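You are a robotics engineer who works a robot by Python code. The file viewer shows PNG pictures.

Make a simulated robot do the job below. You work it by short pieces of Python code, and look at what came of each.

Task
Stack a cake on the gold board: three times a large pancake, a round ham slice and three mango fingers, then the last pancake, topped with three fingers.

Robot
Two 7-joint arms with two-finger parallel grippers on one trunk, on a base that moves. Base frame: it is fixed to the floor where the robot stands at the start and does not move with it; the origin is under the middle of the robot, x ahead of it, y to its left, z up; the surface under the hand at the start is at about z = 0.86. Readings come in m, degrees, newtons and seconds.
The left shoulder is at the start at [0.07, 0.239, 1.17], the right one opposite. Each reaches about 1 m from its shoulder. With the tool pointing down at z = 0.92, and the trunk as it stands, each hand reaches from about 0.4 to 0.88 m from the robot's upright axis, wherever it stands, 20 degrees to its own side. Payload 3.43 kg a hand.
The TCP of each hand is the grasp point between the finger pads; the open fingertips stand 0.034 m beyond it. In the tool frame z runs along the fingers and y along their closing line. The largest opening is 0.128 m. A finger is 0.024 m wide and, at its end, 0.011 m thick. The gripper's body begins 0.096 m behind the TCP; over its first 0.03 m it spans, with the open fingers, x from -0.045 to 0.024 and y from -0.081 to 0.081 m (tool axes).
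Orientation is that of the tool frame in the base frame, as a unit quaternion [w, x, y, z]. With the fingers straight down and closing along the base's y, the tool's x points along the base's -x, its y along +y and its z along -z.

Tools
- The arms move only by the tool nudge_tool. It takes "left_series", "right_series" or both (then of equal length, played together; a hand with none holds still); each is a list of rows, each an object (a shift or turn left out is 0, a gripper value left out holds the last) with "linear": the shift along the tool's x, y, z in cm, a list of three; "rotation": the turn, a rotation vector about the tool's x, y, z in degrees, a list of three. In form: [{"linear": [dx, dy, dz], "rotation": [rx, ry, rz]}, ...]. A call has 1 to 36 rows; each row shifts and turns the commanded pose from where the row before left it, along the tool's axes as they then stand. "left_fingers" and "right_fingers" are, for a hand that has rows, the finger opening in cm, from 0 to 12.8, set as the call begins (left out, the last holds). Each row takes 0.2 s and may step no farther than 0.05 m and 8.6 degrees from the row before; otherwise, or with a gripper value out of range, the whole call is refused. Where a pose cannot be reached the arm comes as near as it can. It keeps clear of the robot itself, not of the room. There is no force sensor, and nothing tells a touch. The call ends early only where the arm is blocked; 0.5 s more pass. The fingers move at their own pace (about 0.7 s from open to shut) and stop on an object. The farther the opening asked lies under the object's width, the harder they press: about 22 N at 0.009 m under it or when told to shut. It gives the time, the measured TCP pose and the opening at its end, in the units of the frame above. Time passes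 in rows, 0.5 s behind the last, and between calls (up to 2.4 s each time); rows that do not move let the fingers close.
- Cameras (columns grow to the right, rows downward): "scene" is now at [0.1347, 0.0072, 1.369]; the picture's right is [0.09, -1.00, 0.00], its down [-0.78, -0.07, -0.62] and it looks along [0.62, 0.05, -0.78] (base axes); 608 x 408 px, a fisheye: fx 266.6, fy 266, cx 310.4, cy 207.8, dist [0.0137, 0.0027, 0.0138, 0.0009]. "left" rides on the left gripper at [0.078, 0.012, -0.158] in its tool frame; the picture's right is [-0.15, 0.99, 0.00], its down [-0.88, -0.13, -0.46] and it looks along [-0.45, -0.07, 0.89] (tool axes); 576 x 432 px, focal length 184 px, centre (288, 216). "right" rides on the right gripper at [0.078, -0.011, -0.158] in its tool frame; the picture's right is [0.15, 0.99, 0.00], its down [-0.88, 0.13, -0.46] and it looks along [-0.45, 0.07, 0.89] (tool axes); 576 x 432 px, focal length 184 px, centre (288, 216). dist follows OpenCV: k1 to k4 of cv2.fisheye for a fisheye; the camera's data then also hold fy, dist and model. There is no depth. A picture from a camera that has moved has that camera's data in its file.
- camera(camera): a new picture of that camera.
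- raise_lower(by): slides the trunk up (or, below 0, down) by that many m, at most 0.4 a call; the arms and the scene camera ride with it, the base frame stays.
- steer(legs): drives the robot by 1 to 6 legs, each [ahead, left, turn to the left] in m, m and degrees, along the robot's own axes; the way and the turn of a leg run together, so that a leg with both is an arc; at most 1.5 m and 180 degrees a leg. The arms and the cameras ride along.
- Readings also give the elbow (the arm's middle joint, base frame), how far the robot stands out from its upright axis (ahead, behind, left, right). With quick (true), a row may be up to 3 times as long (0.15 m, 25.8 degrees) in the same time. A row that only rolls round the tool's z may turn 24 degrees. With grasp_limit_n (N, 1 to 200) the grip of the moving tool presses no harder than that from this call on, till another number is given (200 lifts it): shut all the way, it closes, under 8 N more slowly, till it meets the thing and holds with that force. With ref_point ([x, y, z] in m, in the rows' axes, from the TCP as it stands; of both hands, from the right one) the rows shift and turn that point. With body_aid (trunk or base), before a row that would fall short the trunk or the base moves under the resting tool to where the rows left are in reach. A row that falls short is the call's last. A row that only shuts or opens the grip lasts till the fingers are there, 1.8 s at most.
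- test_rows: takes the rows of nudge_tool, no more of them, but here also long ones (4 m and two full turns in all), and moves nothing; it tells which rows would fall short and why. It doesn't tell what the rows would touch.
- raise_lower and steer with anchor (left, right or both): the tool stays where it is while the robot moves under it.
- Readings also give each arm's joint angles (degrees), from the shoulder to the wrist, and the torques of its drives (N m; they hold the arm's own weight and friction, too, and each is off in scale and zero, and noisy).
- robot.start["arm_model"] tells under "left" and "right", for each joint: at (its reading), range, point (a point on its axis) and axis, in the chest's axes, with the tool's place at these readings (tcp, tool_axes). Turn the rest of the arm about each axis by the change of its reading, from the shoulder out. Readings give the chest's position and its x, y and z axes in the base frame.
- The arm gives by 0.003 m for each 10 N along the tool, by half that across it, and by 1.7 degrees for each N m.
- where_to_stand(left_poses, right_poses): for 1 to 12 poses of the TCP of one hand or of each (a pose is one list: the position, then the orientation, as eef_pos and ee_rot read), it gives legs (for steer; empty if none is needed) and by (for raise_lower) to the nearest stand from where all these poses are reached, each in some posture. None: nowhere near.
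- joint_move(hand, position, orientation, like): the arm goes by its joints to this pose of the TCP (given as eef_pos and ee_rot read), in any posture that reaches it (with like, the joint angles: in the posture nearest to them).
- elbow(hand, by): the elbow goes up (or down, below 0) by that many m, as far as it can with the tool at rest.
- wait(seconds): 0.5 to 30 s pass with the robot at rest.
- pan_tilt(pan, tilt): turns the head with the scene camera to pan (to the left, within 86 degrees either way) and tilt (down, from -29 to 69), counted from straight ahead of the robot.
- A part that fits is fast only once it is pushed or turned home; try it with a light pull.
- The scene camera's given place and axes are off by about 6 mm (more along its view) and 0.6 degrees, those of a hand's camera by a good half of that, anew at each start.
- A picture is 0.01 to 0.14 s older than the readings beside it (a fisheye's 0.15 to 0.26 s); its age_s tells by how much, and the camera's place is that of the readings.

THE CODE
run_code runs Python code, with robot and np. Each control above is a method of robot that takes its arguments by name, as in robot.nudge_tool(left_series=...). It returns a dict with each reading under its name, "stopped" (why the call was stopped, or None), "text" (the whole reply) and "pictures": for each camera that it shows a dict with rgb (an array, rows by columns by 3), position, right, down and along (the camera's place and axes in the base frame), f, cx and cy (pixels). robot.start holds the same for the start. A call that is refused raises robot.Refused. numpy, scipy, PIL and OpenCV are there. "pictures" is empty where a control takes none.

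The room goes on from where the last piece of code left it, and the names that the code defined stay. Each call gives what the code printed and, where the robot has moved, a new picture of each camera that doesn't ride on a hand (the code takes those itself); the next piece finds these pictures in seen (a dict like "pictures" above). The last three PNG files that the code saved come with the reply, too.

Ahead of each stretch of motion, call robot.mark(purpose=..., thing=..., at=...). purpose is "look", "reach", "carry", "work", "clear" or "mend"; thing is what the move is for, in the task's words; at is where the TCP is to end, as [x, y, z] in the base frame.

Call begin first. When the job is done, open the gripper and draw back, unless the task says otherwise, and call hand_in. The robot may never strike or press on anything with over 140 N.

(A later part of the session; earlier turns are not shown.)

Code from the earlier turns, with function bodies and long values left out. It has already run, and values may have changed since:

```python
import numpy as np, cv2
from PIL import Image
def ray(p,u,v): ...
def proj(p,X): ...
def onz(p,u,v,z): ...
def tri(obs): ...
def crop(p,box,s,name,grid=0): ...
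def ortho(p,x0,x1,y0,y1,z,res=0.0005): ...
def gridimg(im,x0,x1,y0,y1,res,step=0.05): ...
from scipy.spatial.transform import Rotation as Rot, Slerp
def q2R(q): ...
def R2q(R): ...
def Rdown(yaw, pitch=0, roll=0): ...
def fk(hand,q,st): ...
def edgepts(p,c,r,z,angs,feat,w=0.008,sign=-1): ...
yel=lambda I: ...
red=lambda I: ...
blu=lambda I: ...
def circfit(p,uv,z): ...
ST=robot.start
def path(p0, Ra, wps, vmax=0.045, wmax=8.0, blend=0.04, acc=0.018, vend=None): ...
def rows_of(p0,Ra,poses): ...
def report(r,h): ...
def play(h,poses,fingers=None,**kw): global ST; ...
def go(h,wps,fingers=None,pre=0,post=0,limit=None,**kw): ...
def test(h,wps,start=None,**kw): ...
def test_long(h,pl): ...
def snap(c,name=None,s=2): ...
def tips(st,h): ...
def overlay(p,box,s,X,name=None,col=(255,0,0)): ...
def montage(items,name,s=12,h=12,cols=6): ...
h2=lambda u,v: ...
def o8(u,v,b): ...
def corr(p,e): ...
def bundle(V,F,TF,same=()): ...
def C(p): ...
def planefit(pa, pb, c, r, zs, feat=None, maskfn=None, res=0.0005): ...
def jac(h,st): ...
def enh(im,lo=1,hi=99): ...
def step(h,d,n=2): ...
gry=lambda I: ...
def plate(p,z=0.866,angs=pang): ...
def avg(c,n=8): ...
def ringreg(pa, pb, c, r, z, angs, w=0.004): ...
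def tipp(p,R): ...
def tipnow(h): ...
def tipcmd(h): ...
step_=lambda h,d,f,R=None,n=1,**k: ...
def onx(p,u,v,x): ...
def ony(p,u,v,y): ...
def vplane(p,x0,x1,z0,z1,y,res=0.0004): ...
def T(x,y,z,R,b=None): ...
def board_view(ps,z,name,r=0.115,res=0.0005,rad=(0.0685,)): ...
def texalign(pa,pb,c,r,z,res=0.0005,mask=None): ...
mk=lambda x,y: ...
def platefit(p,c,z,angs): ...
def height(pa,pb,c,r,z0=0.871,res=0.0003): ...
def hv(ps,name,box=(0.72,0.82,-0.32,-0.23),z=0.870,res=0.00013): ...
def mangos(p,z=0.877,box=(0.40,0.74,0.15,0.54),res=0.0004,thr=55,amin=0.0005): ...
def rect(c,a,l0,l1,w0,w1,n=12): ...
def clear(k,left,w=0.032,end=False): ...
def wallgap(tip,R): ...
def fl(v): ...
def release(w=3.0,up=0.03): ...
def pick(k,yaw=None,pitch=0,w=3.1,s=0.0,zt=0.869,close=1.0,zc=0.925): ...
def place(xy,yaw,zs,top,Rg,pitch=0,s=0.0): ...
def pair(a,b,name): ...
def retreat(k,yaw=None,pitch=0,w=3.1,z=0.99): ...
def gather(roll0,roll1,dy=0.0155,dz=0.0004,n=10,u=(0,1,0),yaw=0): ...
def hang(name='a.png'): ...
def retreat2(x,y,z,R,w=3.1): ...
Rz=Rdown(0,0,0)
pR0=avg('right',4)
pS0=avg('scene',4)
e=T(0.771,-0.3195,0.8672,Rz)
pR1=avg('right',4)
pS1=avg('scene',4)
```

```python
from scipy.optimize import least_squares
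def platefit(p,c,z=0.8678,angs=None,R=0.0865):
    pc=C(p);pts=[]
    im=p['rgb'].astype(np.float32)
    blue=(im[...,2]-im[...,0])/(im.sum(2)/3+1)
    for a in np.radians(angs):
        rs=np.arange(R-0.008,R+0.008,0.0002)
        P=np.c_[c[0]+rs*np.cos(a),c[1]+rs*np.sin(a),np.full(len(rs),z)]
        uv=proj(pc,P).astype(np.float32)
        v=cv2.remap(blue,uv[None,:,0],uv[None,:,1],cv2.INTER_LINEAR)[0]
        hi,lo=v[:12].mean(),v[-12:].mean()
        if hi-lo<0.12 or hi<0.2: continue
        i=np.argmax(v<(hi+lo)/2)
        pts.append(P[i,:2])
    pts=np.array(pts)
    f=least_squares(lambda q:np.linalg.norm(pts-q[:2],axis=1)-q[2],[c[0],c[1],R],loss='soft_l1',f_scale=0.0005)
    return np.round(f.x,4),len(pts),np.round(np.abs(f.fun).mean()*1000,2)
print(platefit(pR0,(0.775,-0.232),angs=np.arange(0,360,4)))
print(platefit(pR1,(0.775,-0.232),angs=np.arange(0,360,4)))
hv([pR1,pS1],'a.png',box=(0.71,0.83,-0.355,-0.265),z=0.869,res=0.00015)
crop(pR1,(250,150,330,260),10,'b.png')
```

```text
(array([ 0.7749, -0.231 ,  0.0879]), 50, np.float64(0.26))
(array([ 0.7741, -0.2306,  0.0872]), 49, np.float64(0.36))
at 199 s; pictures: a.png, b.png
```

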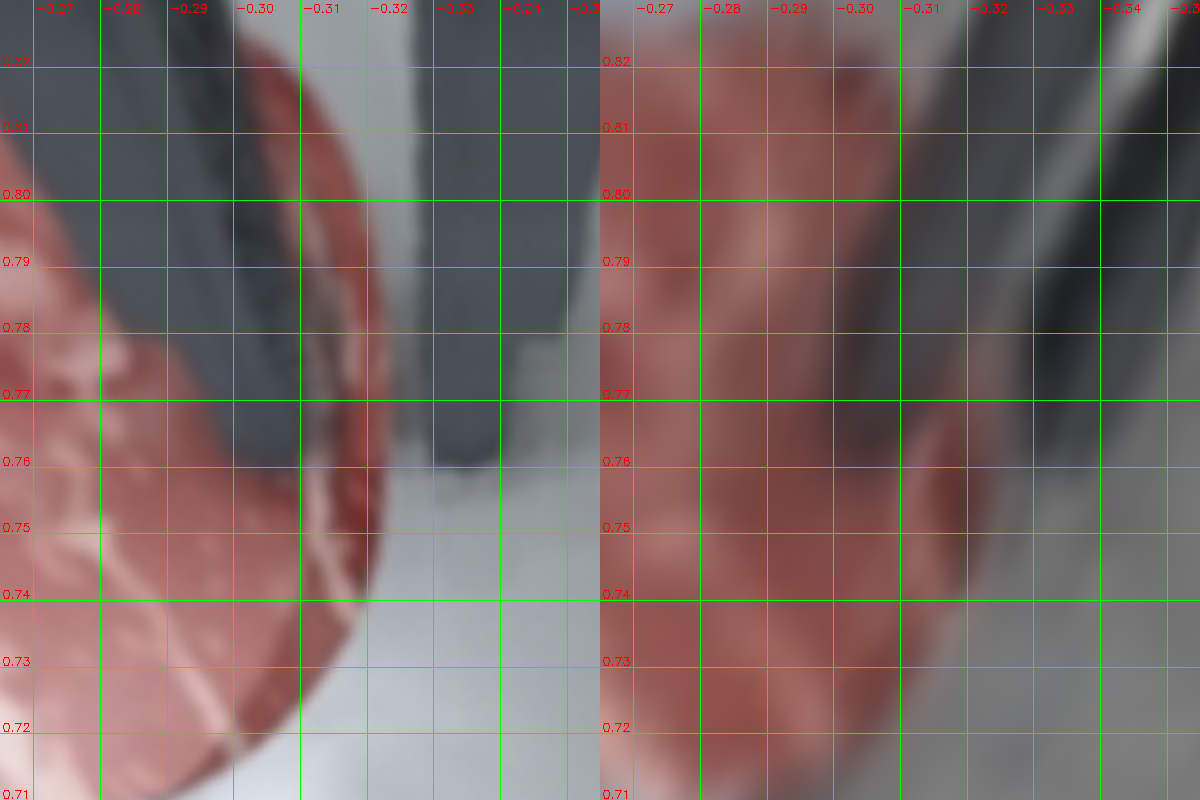

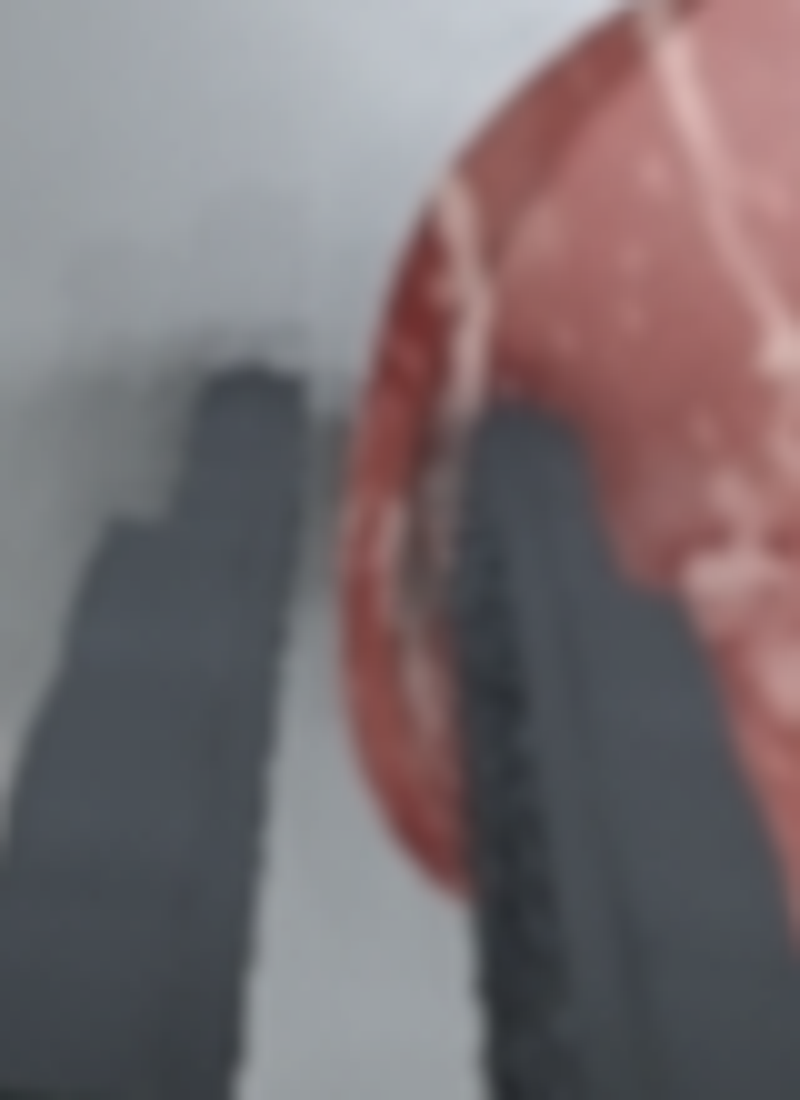

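```python
def edgepose(Pin,w,roll,yaw=0):
    R=Rdown(yaw,0,roll); ty=Rot.from_euler('z',yaw,degrees=True).apply([0,np.cos(np.radians(roll)),np.sin(np.radians(roll))])
    return (tipp(np.array(Pin)-ty*w/2,R),R)
w=0.0173
P0=np.array([0.771,-0.3195+w/2,0.8672]);P1=np.array([0.772,-0.3172,0.8671])
n=7;ps=[]
for i in range(1,n+1):
    f=i/n; f1=min(1,f*1.4); f1=f1*f1*(3-2*f1); f2=f*f*(3-2*f)
    ps.append(edgepose(P0+(P1-P0)*f1,w,19*f2))
robot.mark(purpose='work',thing='ham slice',at=fl(ps[-1][0]))
play('right',ps)
print(tipnow('right'),tipcmd('right'),ST['right_joint torques'])
pR2=avg('right',4); pS2=avg('scene',4)
hv([pR2,pS2],'a.png',box=(0.71,0.83,-0.355,-0.265),z=0.869,res=0.00015)
crop(pR2,(230,150,330,260),9,'b.png')
```

```text
right t 200.9 stop None pos [ 0.773  -0.3385  0.898 ] err mm [ 1.  -2.1  1.6] rot err [-0.11 -0.34 -0.06] grip 0.0166
   q [83.8, 36.3, -83.9, 51.0, -77.2, 83.6, -166.8] tau [28.2, 0.59, 2.14, 3.26, 0.76, 0.19, 0.16] elbow [0.4355, -0.4665, 1.1367] chest [0.005, -0.0003, 1.1721]
[ 0.7732 -0.3275  0.8658] [ 0.772  -0.3254  0.8643] [28.2, 0.59, 2.14, 3.26, 0.76, 0.19, 0.16]
at 201 s; pictures: scene, a.png, b.png
```

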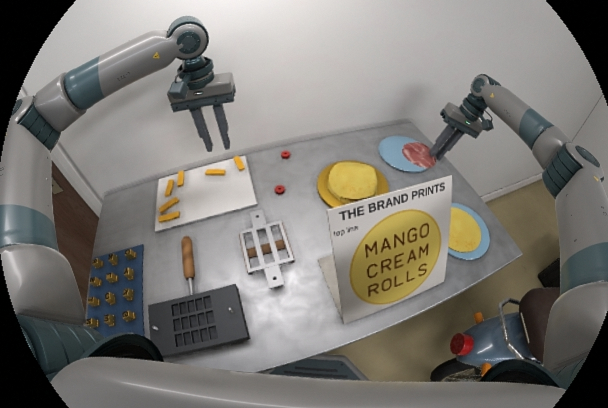

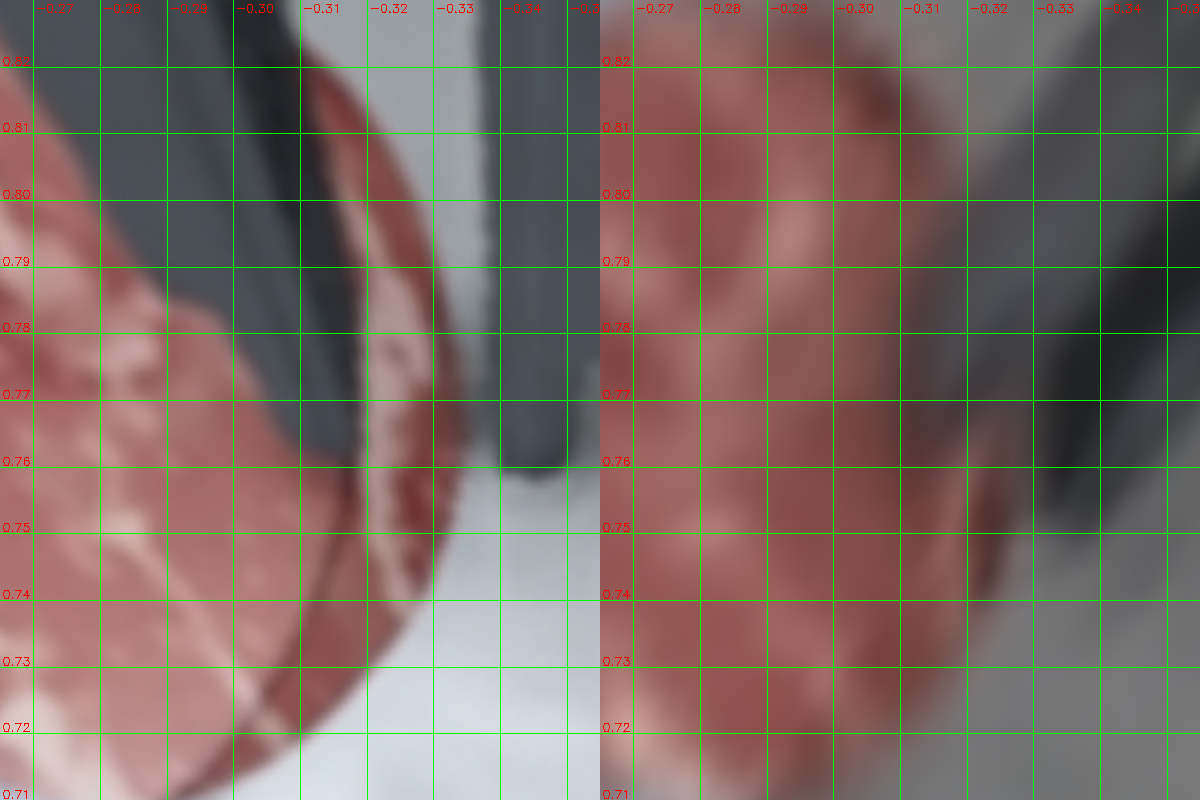

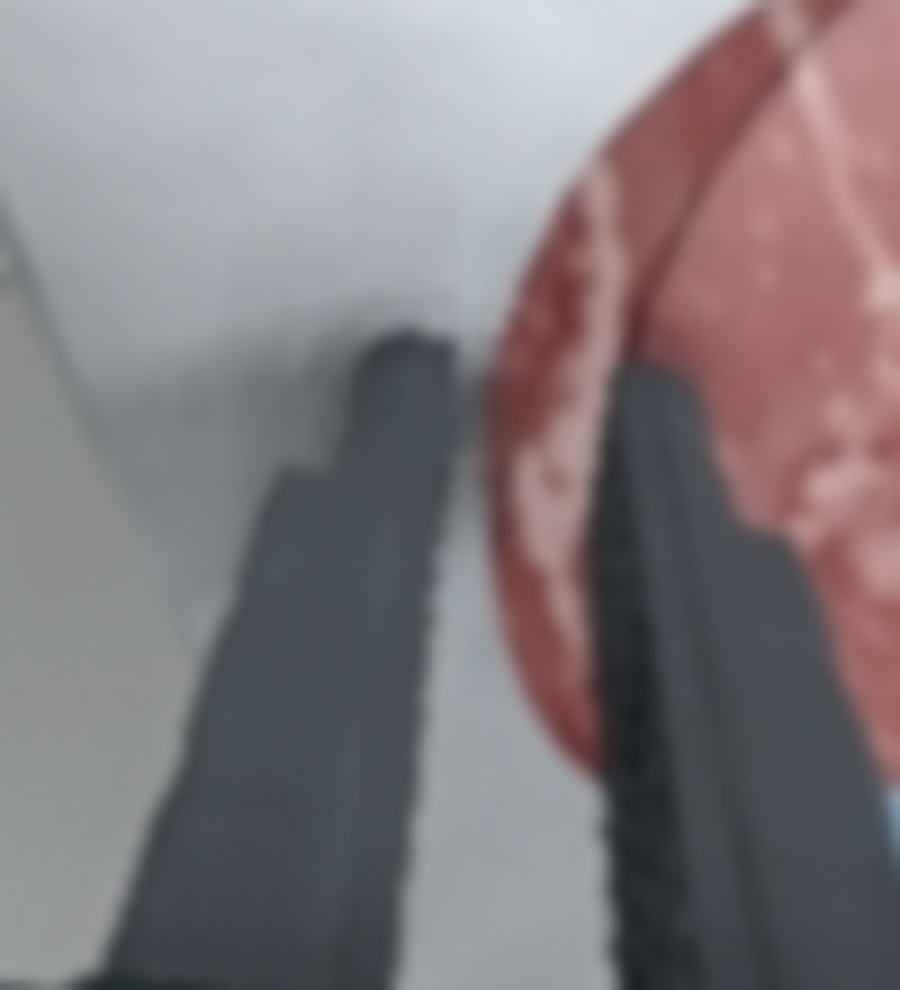

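```python
pS2=avg('scene',12); pR2=avg('right',6)
for c in [(0.735,-0.27),(0.75,-0.28),(0.725,-0.30),(0.745,-0.322),(0.75,-0.325),(0.735,-0.315),(0.815,-0.305)]:
    try: print(c,height(pR2,pS2,np.array(c),0.009,0.869))
    except Exception as ex: print(c,ex)
ims=[]
for z in (0.869,0.866,0.863):
    box=(0.70,0.83,-0.35,-0.28);res=0.00025
    ims.append(np.vstack([gridimg(ortho(C(p),*box,z,res),*box,res,0.01) for p in (pR2,pS2)]))
Image.fromarray(np.hstack(ims)).save('a.png')
crop(pS2,(405,125,455,180),16,'b.png')
print(C(pR2)['position'],C(pS2)['position'])
```

```text
(0.735, -0.27) (np.float64(868.68), array([1.8, 2. ]), np.float32(0.62))
(0.75, -0.28) (np.float64(868.39), array([-0.3,  0.9]), np.float32(0.55))
(0.725, -0.3) (np.float64(868.8), array([1.7, 1.9]), np.float32(0.69))
(0.745, -0.322) (np.float64(864.93), array([-2.8,  5.3]), np.float32(0.66))
(0.75, -0.325) (np.float64(864.55), array([-3.5,  5.3]), np.float32(0.67))
(0.735, -0.315) (np.float64(866.05), array([-1.4,  4.6]), np.float32(0.84))
(0.815, -0.305) (np.float64(867.97), array([-2.9, -0.1]), np.float32(0.72))
[ 0.6966 -0.3995  1.0423] [0.1302 0.0076 1.3757]
at 201 s; pictures: a.png, b.png
```

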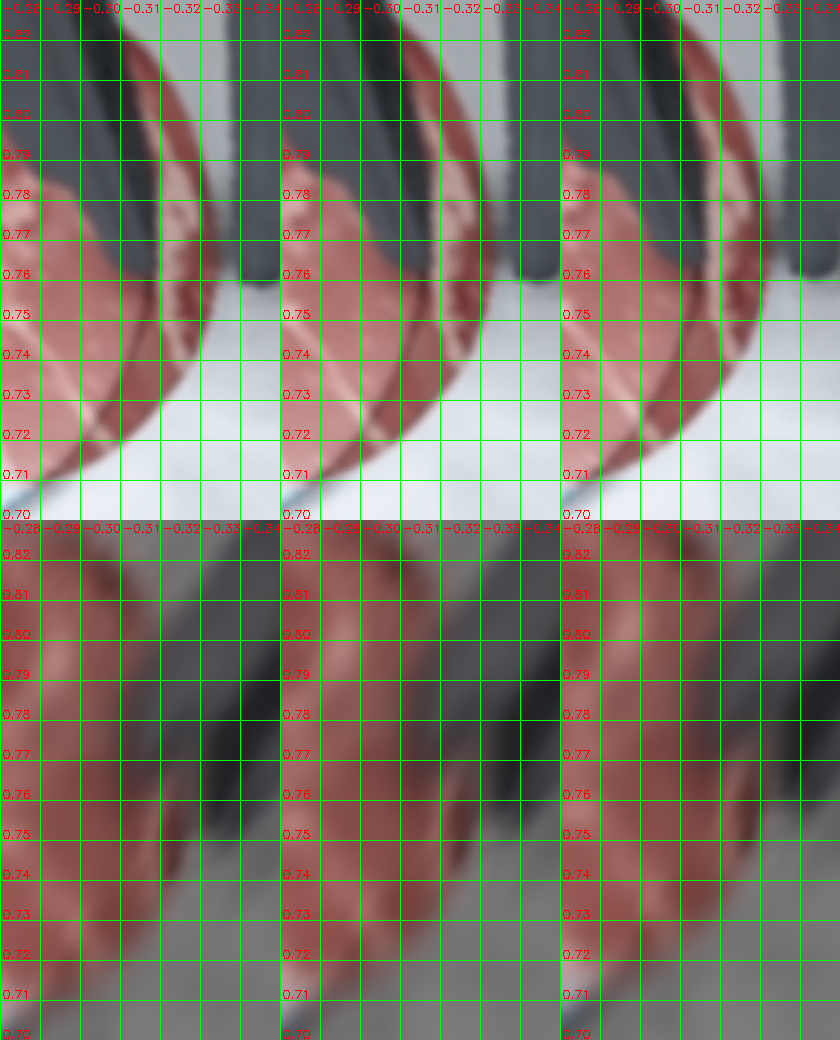

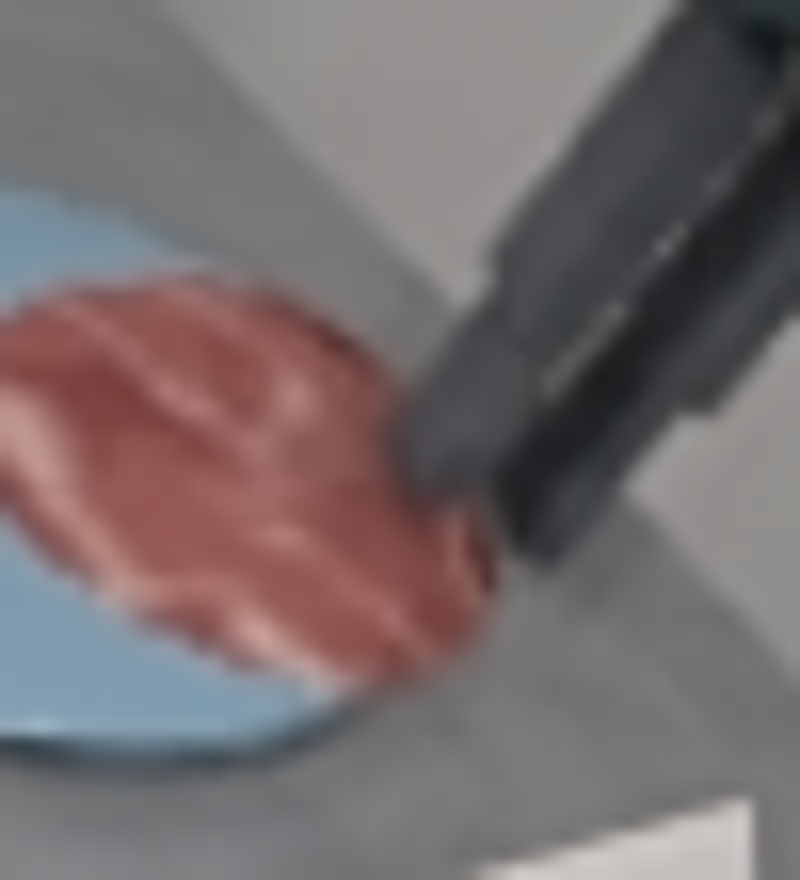

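```python
P1=np.array([0.772,-0.3172,0.8671]);P2=np.array([0.772,-0.3132,0.8671])
ps=[edgepose(P1+(P2-P1)*f,w,19) for f in (0.5,1.0)]
robot.mark(purpose='work',thing='ham slice',at=fl(ps[-1][0]))
play('right',ps)
print(tipnow('right'),tipcmd('right'),ST['right_joint torques'])
pS3=avg('scene',12); pR3=avg('right',6)
for c in [(0.735,-0.267),(0.75,-0.277),(0.725,-0.297),(0.745,-0.319),(0.75,-0.322),(0.735,-0.312),(0.815,-0.302)]:
    try: print(c,height(pR3,pS3,np.array(c),0.009,0.869))
    except Exception as ex: print(c,ex)
hv([pR3,pS3],'a.png',box=(0.71,0.83,-0.355,-0.265),z=0.869,res=0.00015)
Image.fromarray(np.hstack([np.array(crop(p,(230,150,330,260),7,None)) for p in (pR2,pR3)])).save('b.png')
Image.fromarray(np.hstack([np.array(crop(p,(405,125,455,180),14,None)) for p in (pS2,pS3)])).save('c.png')
```

```text
right t 201.6 stop None pos [ 0.773  -0.336   0.8996] err mm [ 1.  -3.6  3.2] rot err [-0.47 -0.47  0.04] grip 0.0176
   q [83.8, 36.4, -84.0, 51.6, -77.5, 83.5, -166.3] tau [27.39, -3.06, 3.02, 5.04, 1.53, 0.26, 0.15] elbow [0.4333, -0.4698, 1.1368] chest [0.0052, -0.0008, 1.1721]
[ 0.7733 -0.3252  0.8674] [ 0.772  -0.3214  0.8643] [27.39, -3.06, 3.02, 5.04, 1.53, 0.26, 0.15]
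(0.735, -0.267) (np.float64(868.53), array([0.9, 1.6]), np.float32(0.58))
(0.75, -0.277) (np.float64(868.3), array([-0.6,  0.9]), np.float32(0.55))
(0.725, -0.297) (np.float64(869.12), array([0.7, 0.3]), np.float32(0.74))
(0.745, -0.319) (np.float64(865.13), array([-3.2,  4.5]), np.float32(0.65))
(0.75, -0.322) (np.float64(864.8), array([-4.9,  3.6]), np.float32(0.52))
(0.735, -0.312) (np.float64(867.93), array([-0.4,  1.7]), np.float32(0.68))
(0.815, -0.302) (np.float64(869.59), array([-7.7, -5.4]), np.float32(0.7))
at 202 s; pictures: scene, a.png, b.png, c.png
```

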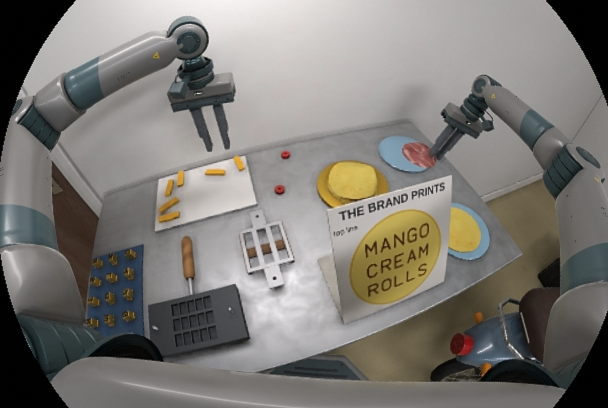

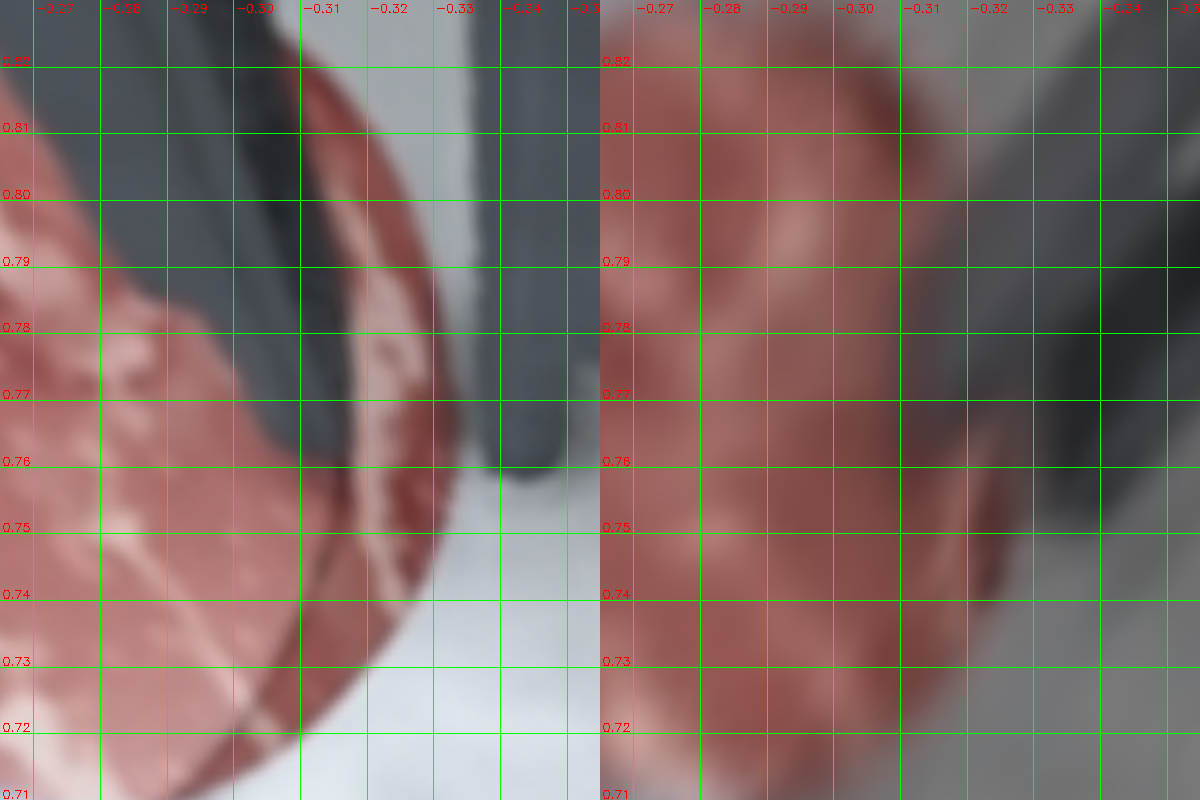

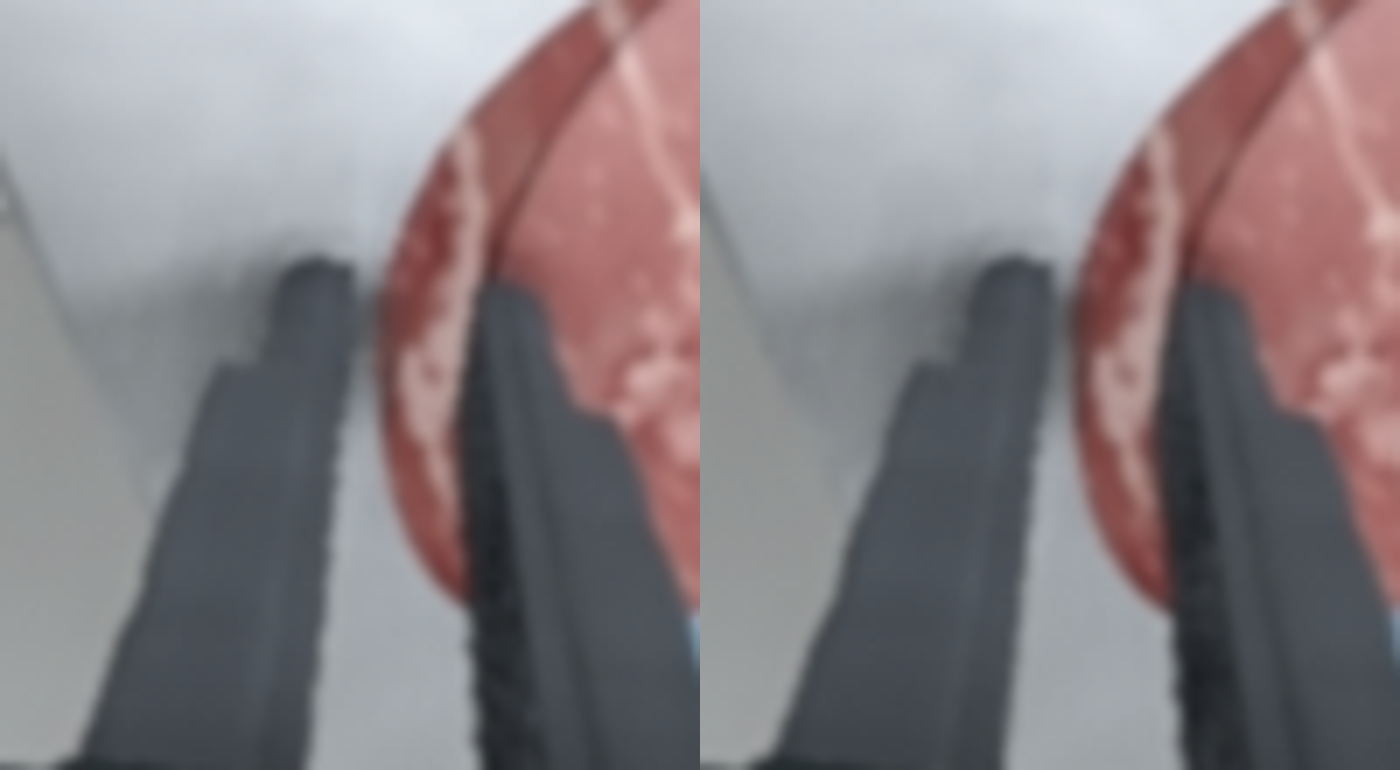

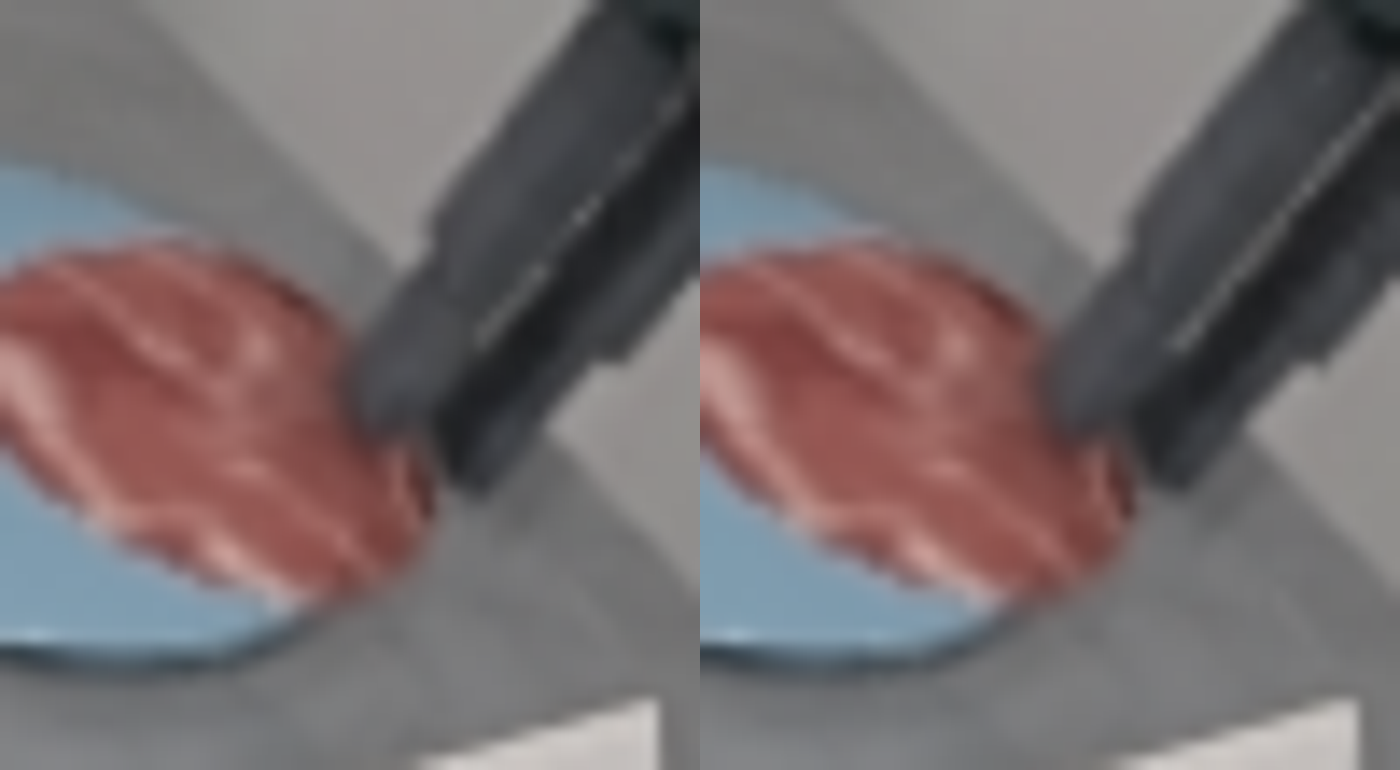

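```python
P3=np.array([0.772,-0.3138,0.8683])
ps=[edgepose(P2+(P3-P2)*f,w,19-2*f) for f in (0.5,1.0)]
play('right',ps)
print(tipnow('right'),tipcmd('right'),ST['right_joint torques'])
pS4=avg('scene',12); pR4=avg('right',6)
for c in [(0.735,-0.267),(0.75,-0.277),(0.725,-0.297),(0.745,-0.317),(0.75,-0.32),(0.735,-0.31)]:
    try: print(c,height(pR4,pS4,np.array(c),0.009,0.869))
    except Exception as ex: print(c,ex)
hv([pR4,pS4],'a.png',box=(0.71,0.83,-0.355,-0.265),z=0.869,res=0.00015)
Image.fromarray(np.hstack([np.array(crop(p,(230,150,330,260),7,None)) for p in (pR3,pR4)])).save('b.png')
Image.fromarray(np.hstack([np.array(crop(p,(405,125,455,180),14,None)) for p in (pS3,pS4)])).save('c.png')
```

```text
right t 202.3 stop None pos [ 0.7727 -0.3337  0.8994] err mm [ 0.7 -1.7  1.1] rot err [ 0.25 -0.13  0.1 ] grip 0.0168
   q [84.3, 35.8, -84.7, 51.9, -78.3, 83.8, -165.2] tau [29.25, 0.33, 3.4, 3.5, 0.52, -0.4, 0.3] elbow [0.4343, -0.4607, 1.1363] chest [0.005, -0.0001, 1.172]
[ 0.7728 -0.3236  0.8669] [ 0.772  -0.3221  0.8658] [29.25, 0.33, 3.4, 3.5, 0.52, -0.4, 0.3]
(0.735, -0.267) (np.float64(868.51), array([0.4, 1.3]), np.float32(0.65))
(0.75, -0.277) (np.float64(868.0), array([-1.5,  0.7]), np.float32(0.61))
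(0.725, -0.297) (np.float64(868.38), array([-1.1,  0.2]), np.float32(0.82))
(0.745, -0.317) (np.float64(864.95), array([-3.2,  4.9]), np.float32(0.73))
(0.75, -0.32) (np.float64(865.62), array([-3.2,  3.5]), np.float32(0.59))
(0.735, -0.31) (np.float64(867.91), array([-0.6,  1.6]), np.float32(0.72))
at 202 s; pictures: scene, a.png, b.png, c.png
```

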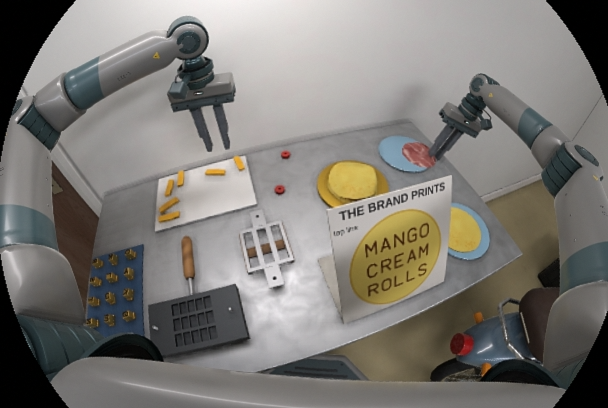

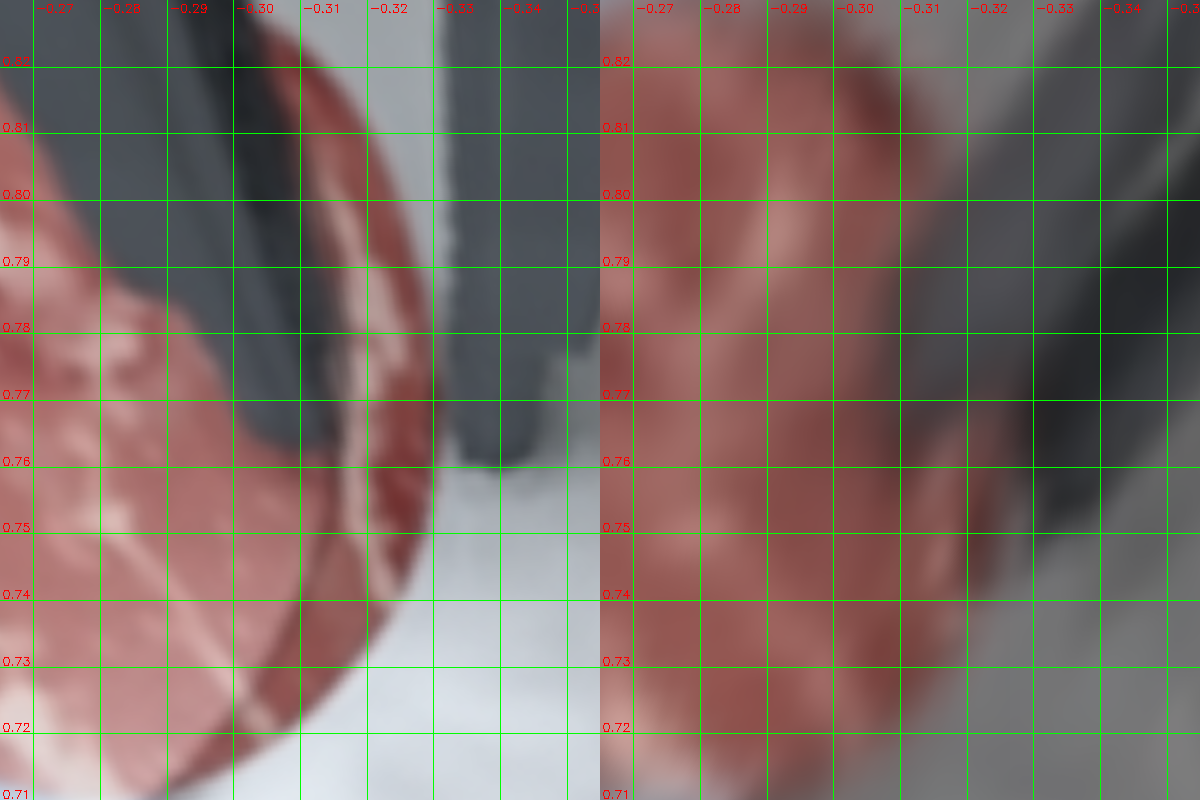

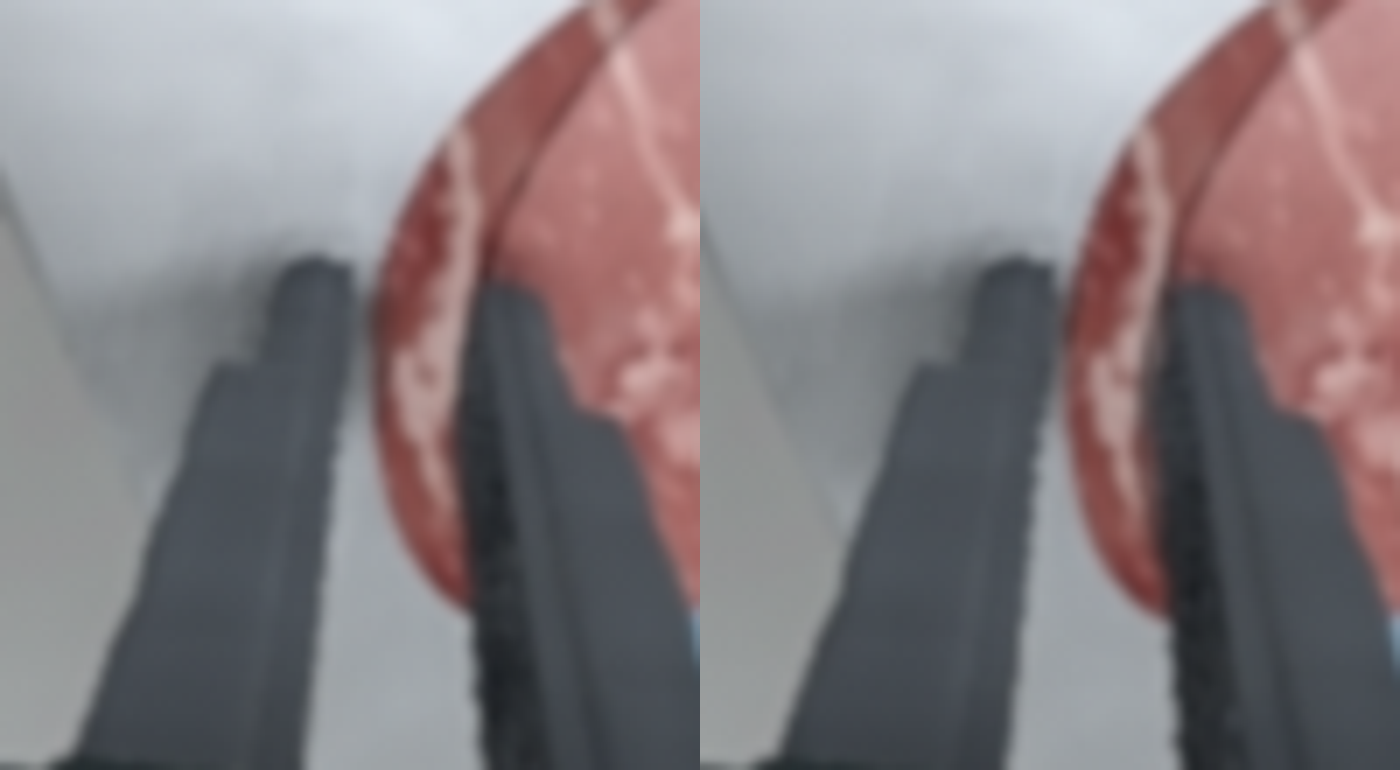

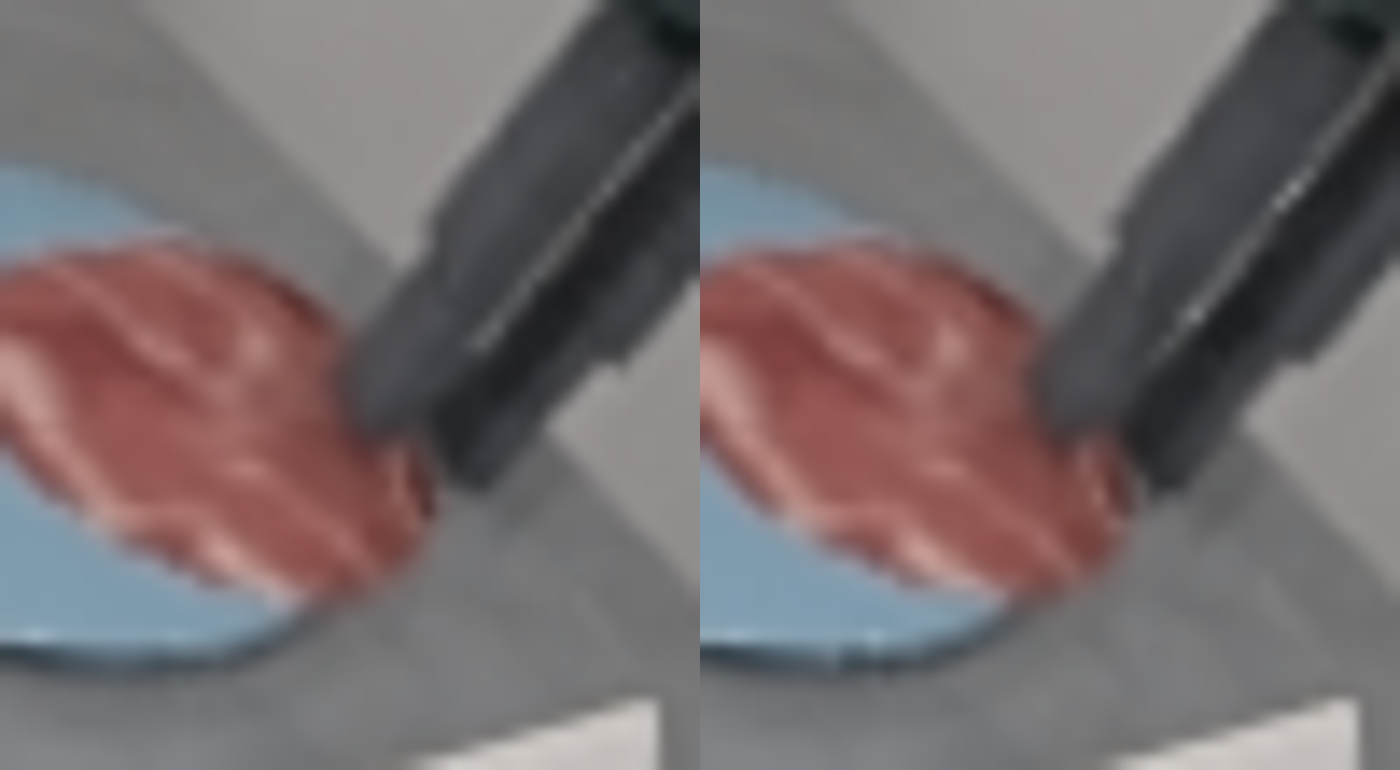

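```python
P4=np.array([0.772,-0.3082,0.8681])
ps=[edgepose(P3+(P4-P3)*f,w,r) for f,r in ((0.35,17),(0.75,17),(1.0,17.5),(1.0,19.3))]
robot.mark(purpose='work',thing='ham slice',at=fl(ps[-1][0]))
play('right',ps)
print(tipnow('right'),tipcmd('right'),ST['right_joint torques'])
pS5=avg('scene',12); pR5=avg('right',6)
for c in [(0.735,-0.262),(0.75,-0.272),(0.725,-0.292),(0.745,-0.312),(0.75,-0.315),(0.735,-0.305)]:
    try: print(c,height(pR5,pS5,np.array(c),0.009,0.869))
    except Exception as ex: print(c,ex)
hv([pR5,pS5],'a.png',box=(0.71,0.83,-0.355,-0.265),z=0.869,res=0.00015)
Image.fromarray(np.hstack([np.array(crop(p,(230,150,330,260),7,None)) for p in (pR4,pR5)])).save('b.png')
Image.fromarray(np.hstack([np.array(crop(p,(405,125,455,180),14,None)) for p in (pS4,pS5)])).save('c.png')
```

```text
right t 203.4 stop None pos [ 0.7727 -0.3291  0.8968] err mm [ 0.7 -1.5 -0.5] rot err [0.04 0.11 0.02] grip 0.0172
   q [83.6, 35.9, -83.7, 51.3, -76.9, 83.7, -166.1] tau [28.39, 0.76, 2.9, 3.04, 0.54, -0.11, 0.07] elbow [0.4327, -0.4647, 1.1351] chest [0.005, -0.0003, 1.1721]
[ 0.7726 -0.3178  0.8647] [ 0.772  -0.3164  0.8652] [28.39, 0.76, 2.9, 3.04, 0.54, -0.11, 0.07]
(0.735, -0.262) (np.float64(867.77), array([0.4, 2.8]), np.float32(0.58))
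(0.75, -0.272) (np.float64(867.54), array([-1.2,  1.9]), np.float32(0.58))
(0.725, -0.292) (np.float64(867.65), array([-2.,  1.]), np.float32(0.63))
(0.745, -0.312) (np.float64(866.88), array([-2.1,  2.2]), np.float32(0.78))
(0.75, -0.315) (np.float64(867.72), array([-1.3,  1.2]), np.float32(0.63))
(0.735, -0.305) (np.float64(868.26), array([1.2, 2.5]), np.float32(0.57))
at 203 s; pictures: scene, a.png, b.png, c.png
```

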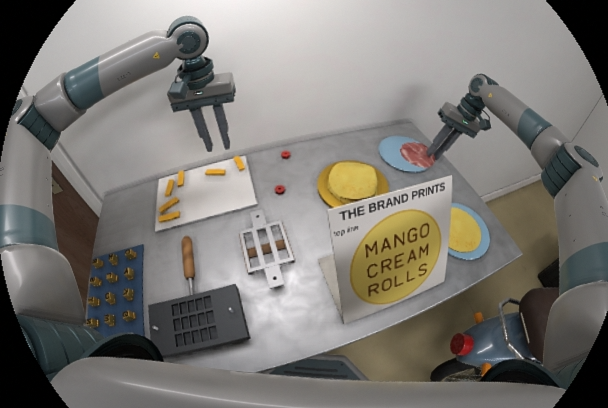

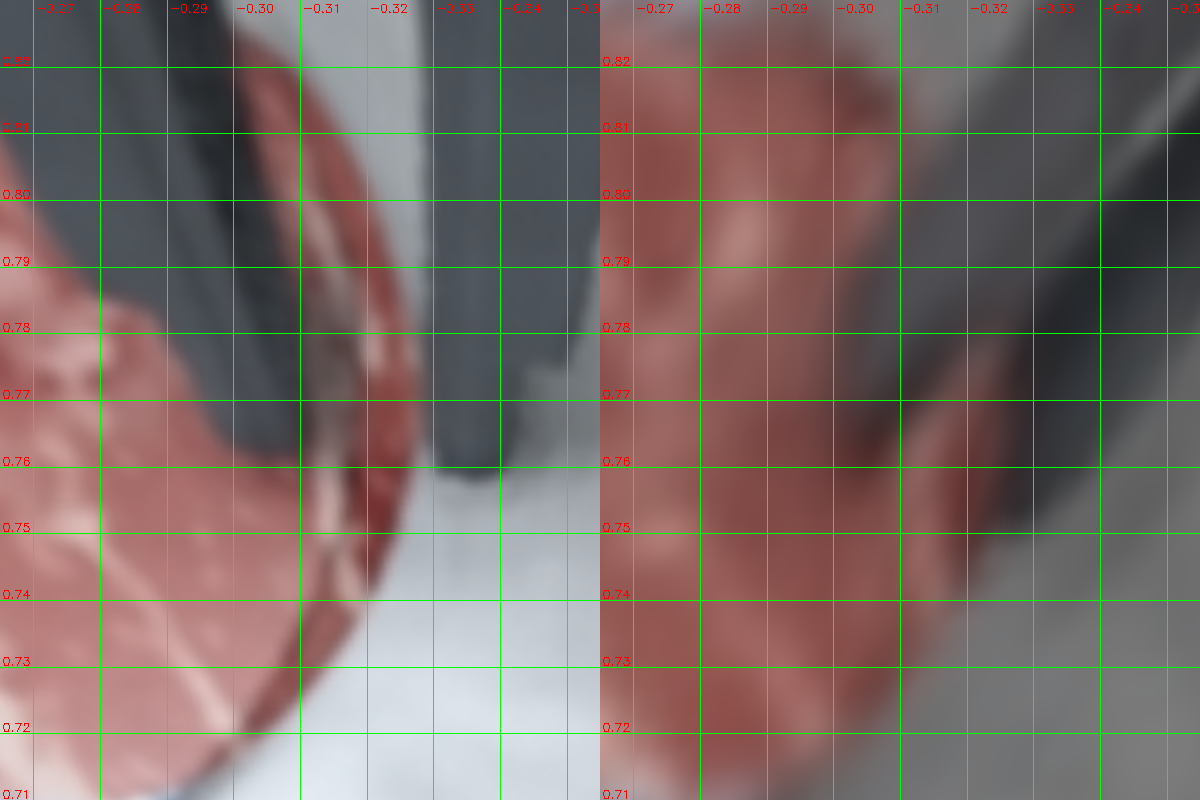

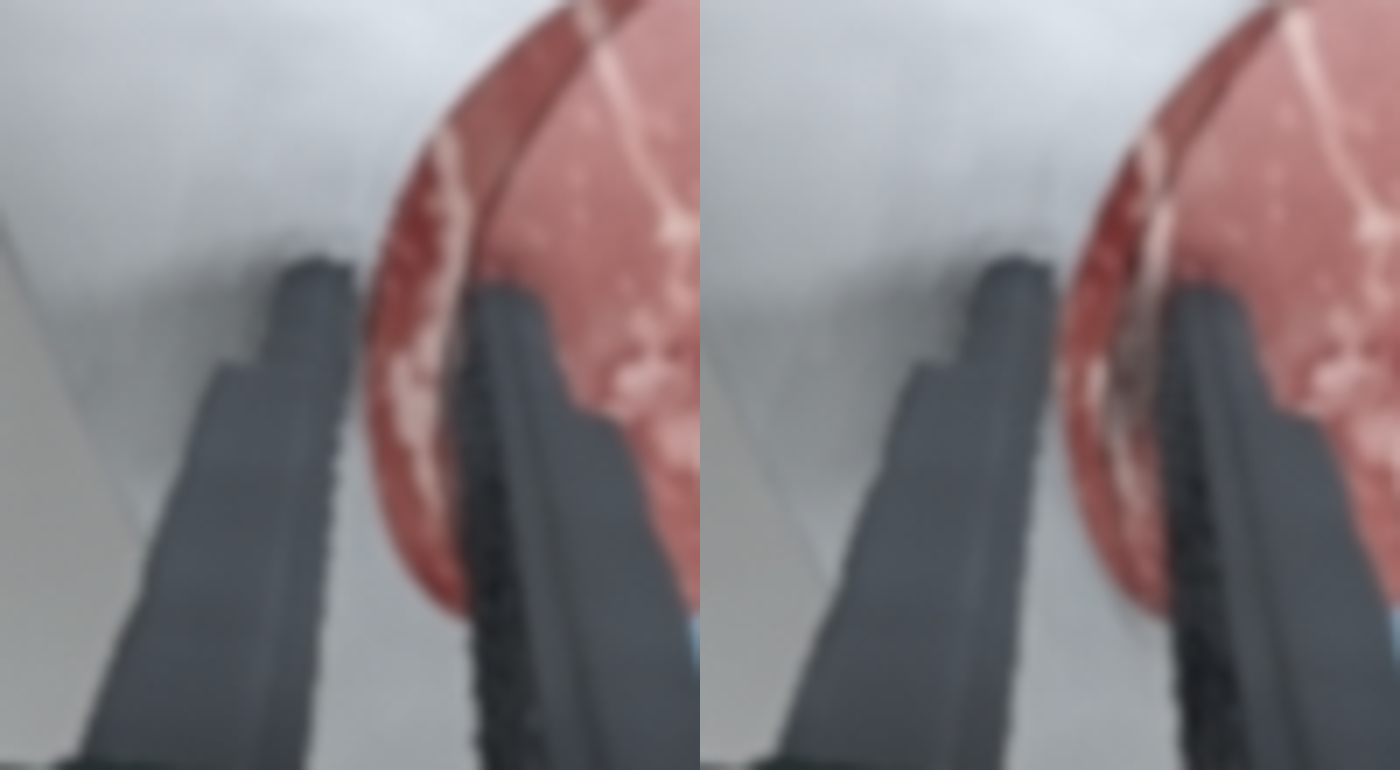

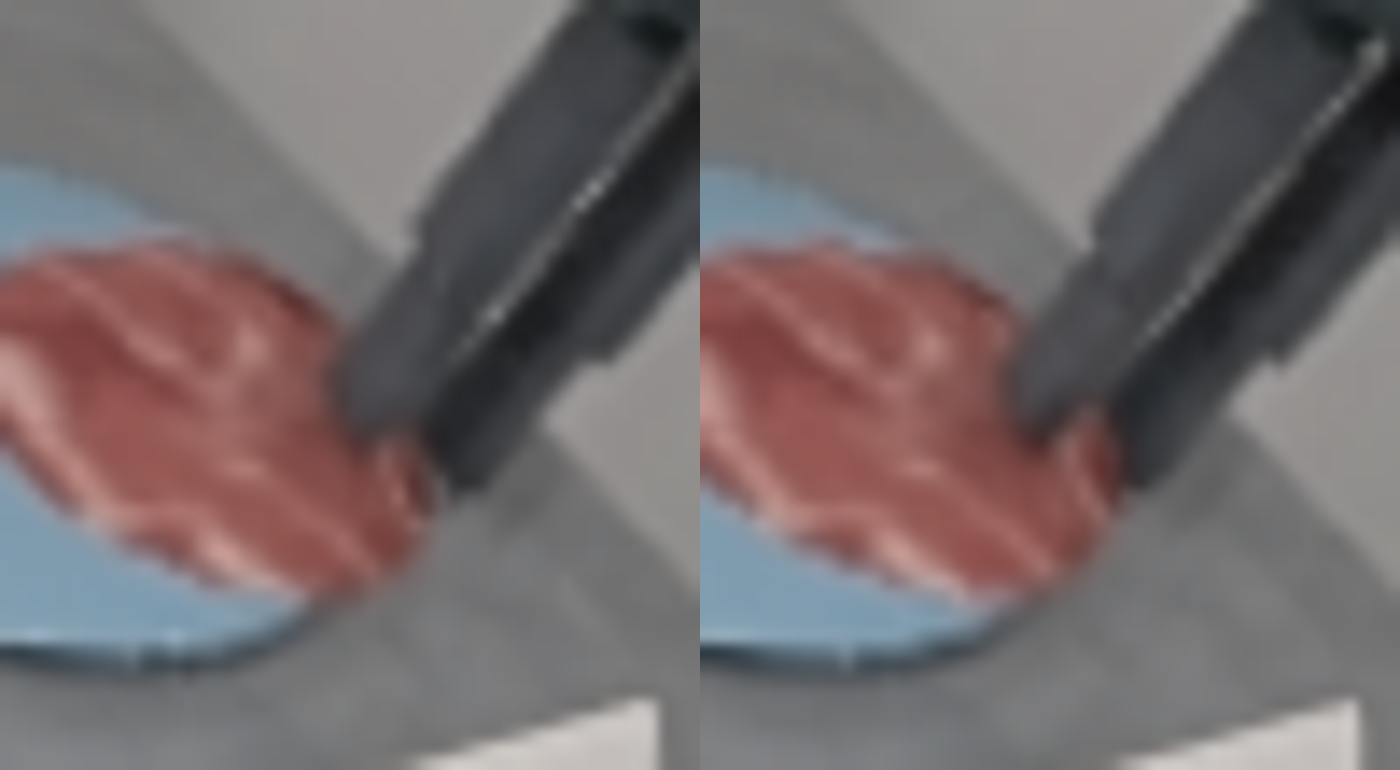

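```python
t0=tipcmd('right');t1=np.array([0.772,-0.3148,0.8673]);R=Rdown(0,0,19.3)
ps=[(tipp(t0+(t1-t0)*f,R),R) for f in (0.15,0.35,0.55,0.75,0.9,1,1)]
robot.mark(purpose='reach',thing='ham slice',at=fl(ps[-1][0]))
play('right',ps,0.0,grasp_limit_n=8)
print(tipnow('right'),tipcmd('right'),ST['right_joint torques'])
pS6=avg('scene',6); pR6=avg('right',4)
hv([pR6,pS6],'a.png',box=(0.71,0.83,-0.355,-0.265),z=0.869,res=0.00015)
Image.fromarray(np.hstack([np.array(crop(p,(230,150,330,260),7,None)) for p in (pR5,pR6)])).save('b.png')
Image.fromarray(np.hstack([np.array(crop(p,(405,125,455,180),14,None)) for p in (pS5,pS6)])).save('c.png')
```

```text
right t 205.8 stop None pos [ 0.7716 -0.3287  0.901 ] err mm [-0.4 -2.7  1.6] rot err [ 0.15 -0.13  0.09] grip 0.0018
   q [83.7, 36.0, -83.6, 51.7, -77.0, 83.7, -165.8] tau [28.2, 0.17, 3.53, 3.77, 0.88, -0.2, 0.19] elbow [0.4347, -0.4673, 1.1355] chest [0.0051, -0.0005, 1.1721]
[ 0.7717 -0.3174  0.8689] [ 0.772  -0.3148  0.8673] [28.2, 0.17, 3.53, 3.77, 0.88, -0.2, 0.19]
at 206 s; pictures: scene, a.png, b.png, c.png
```

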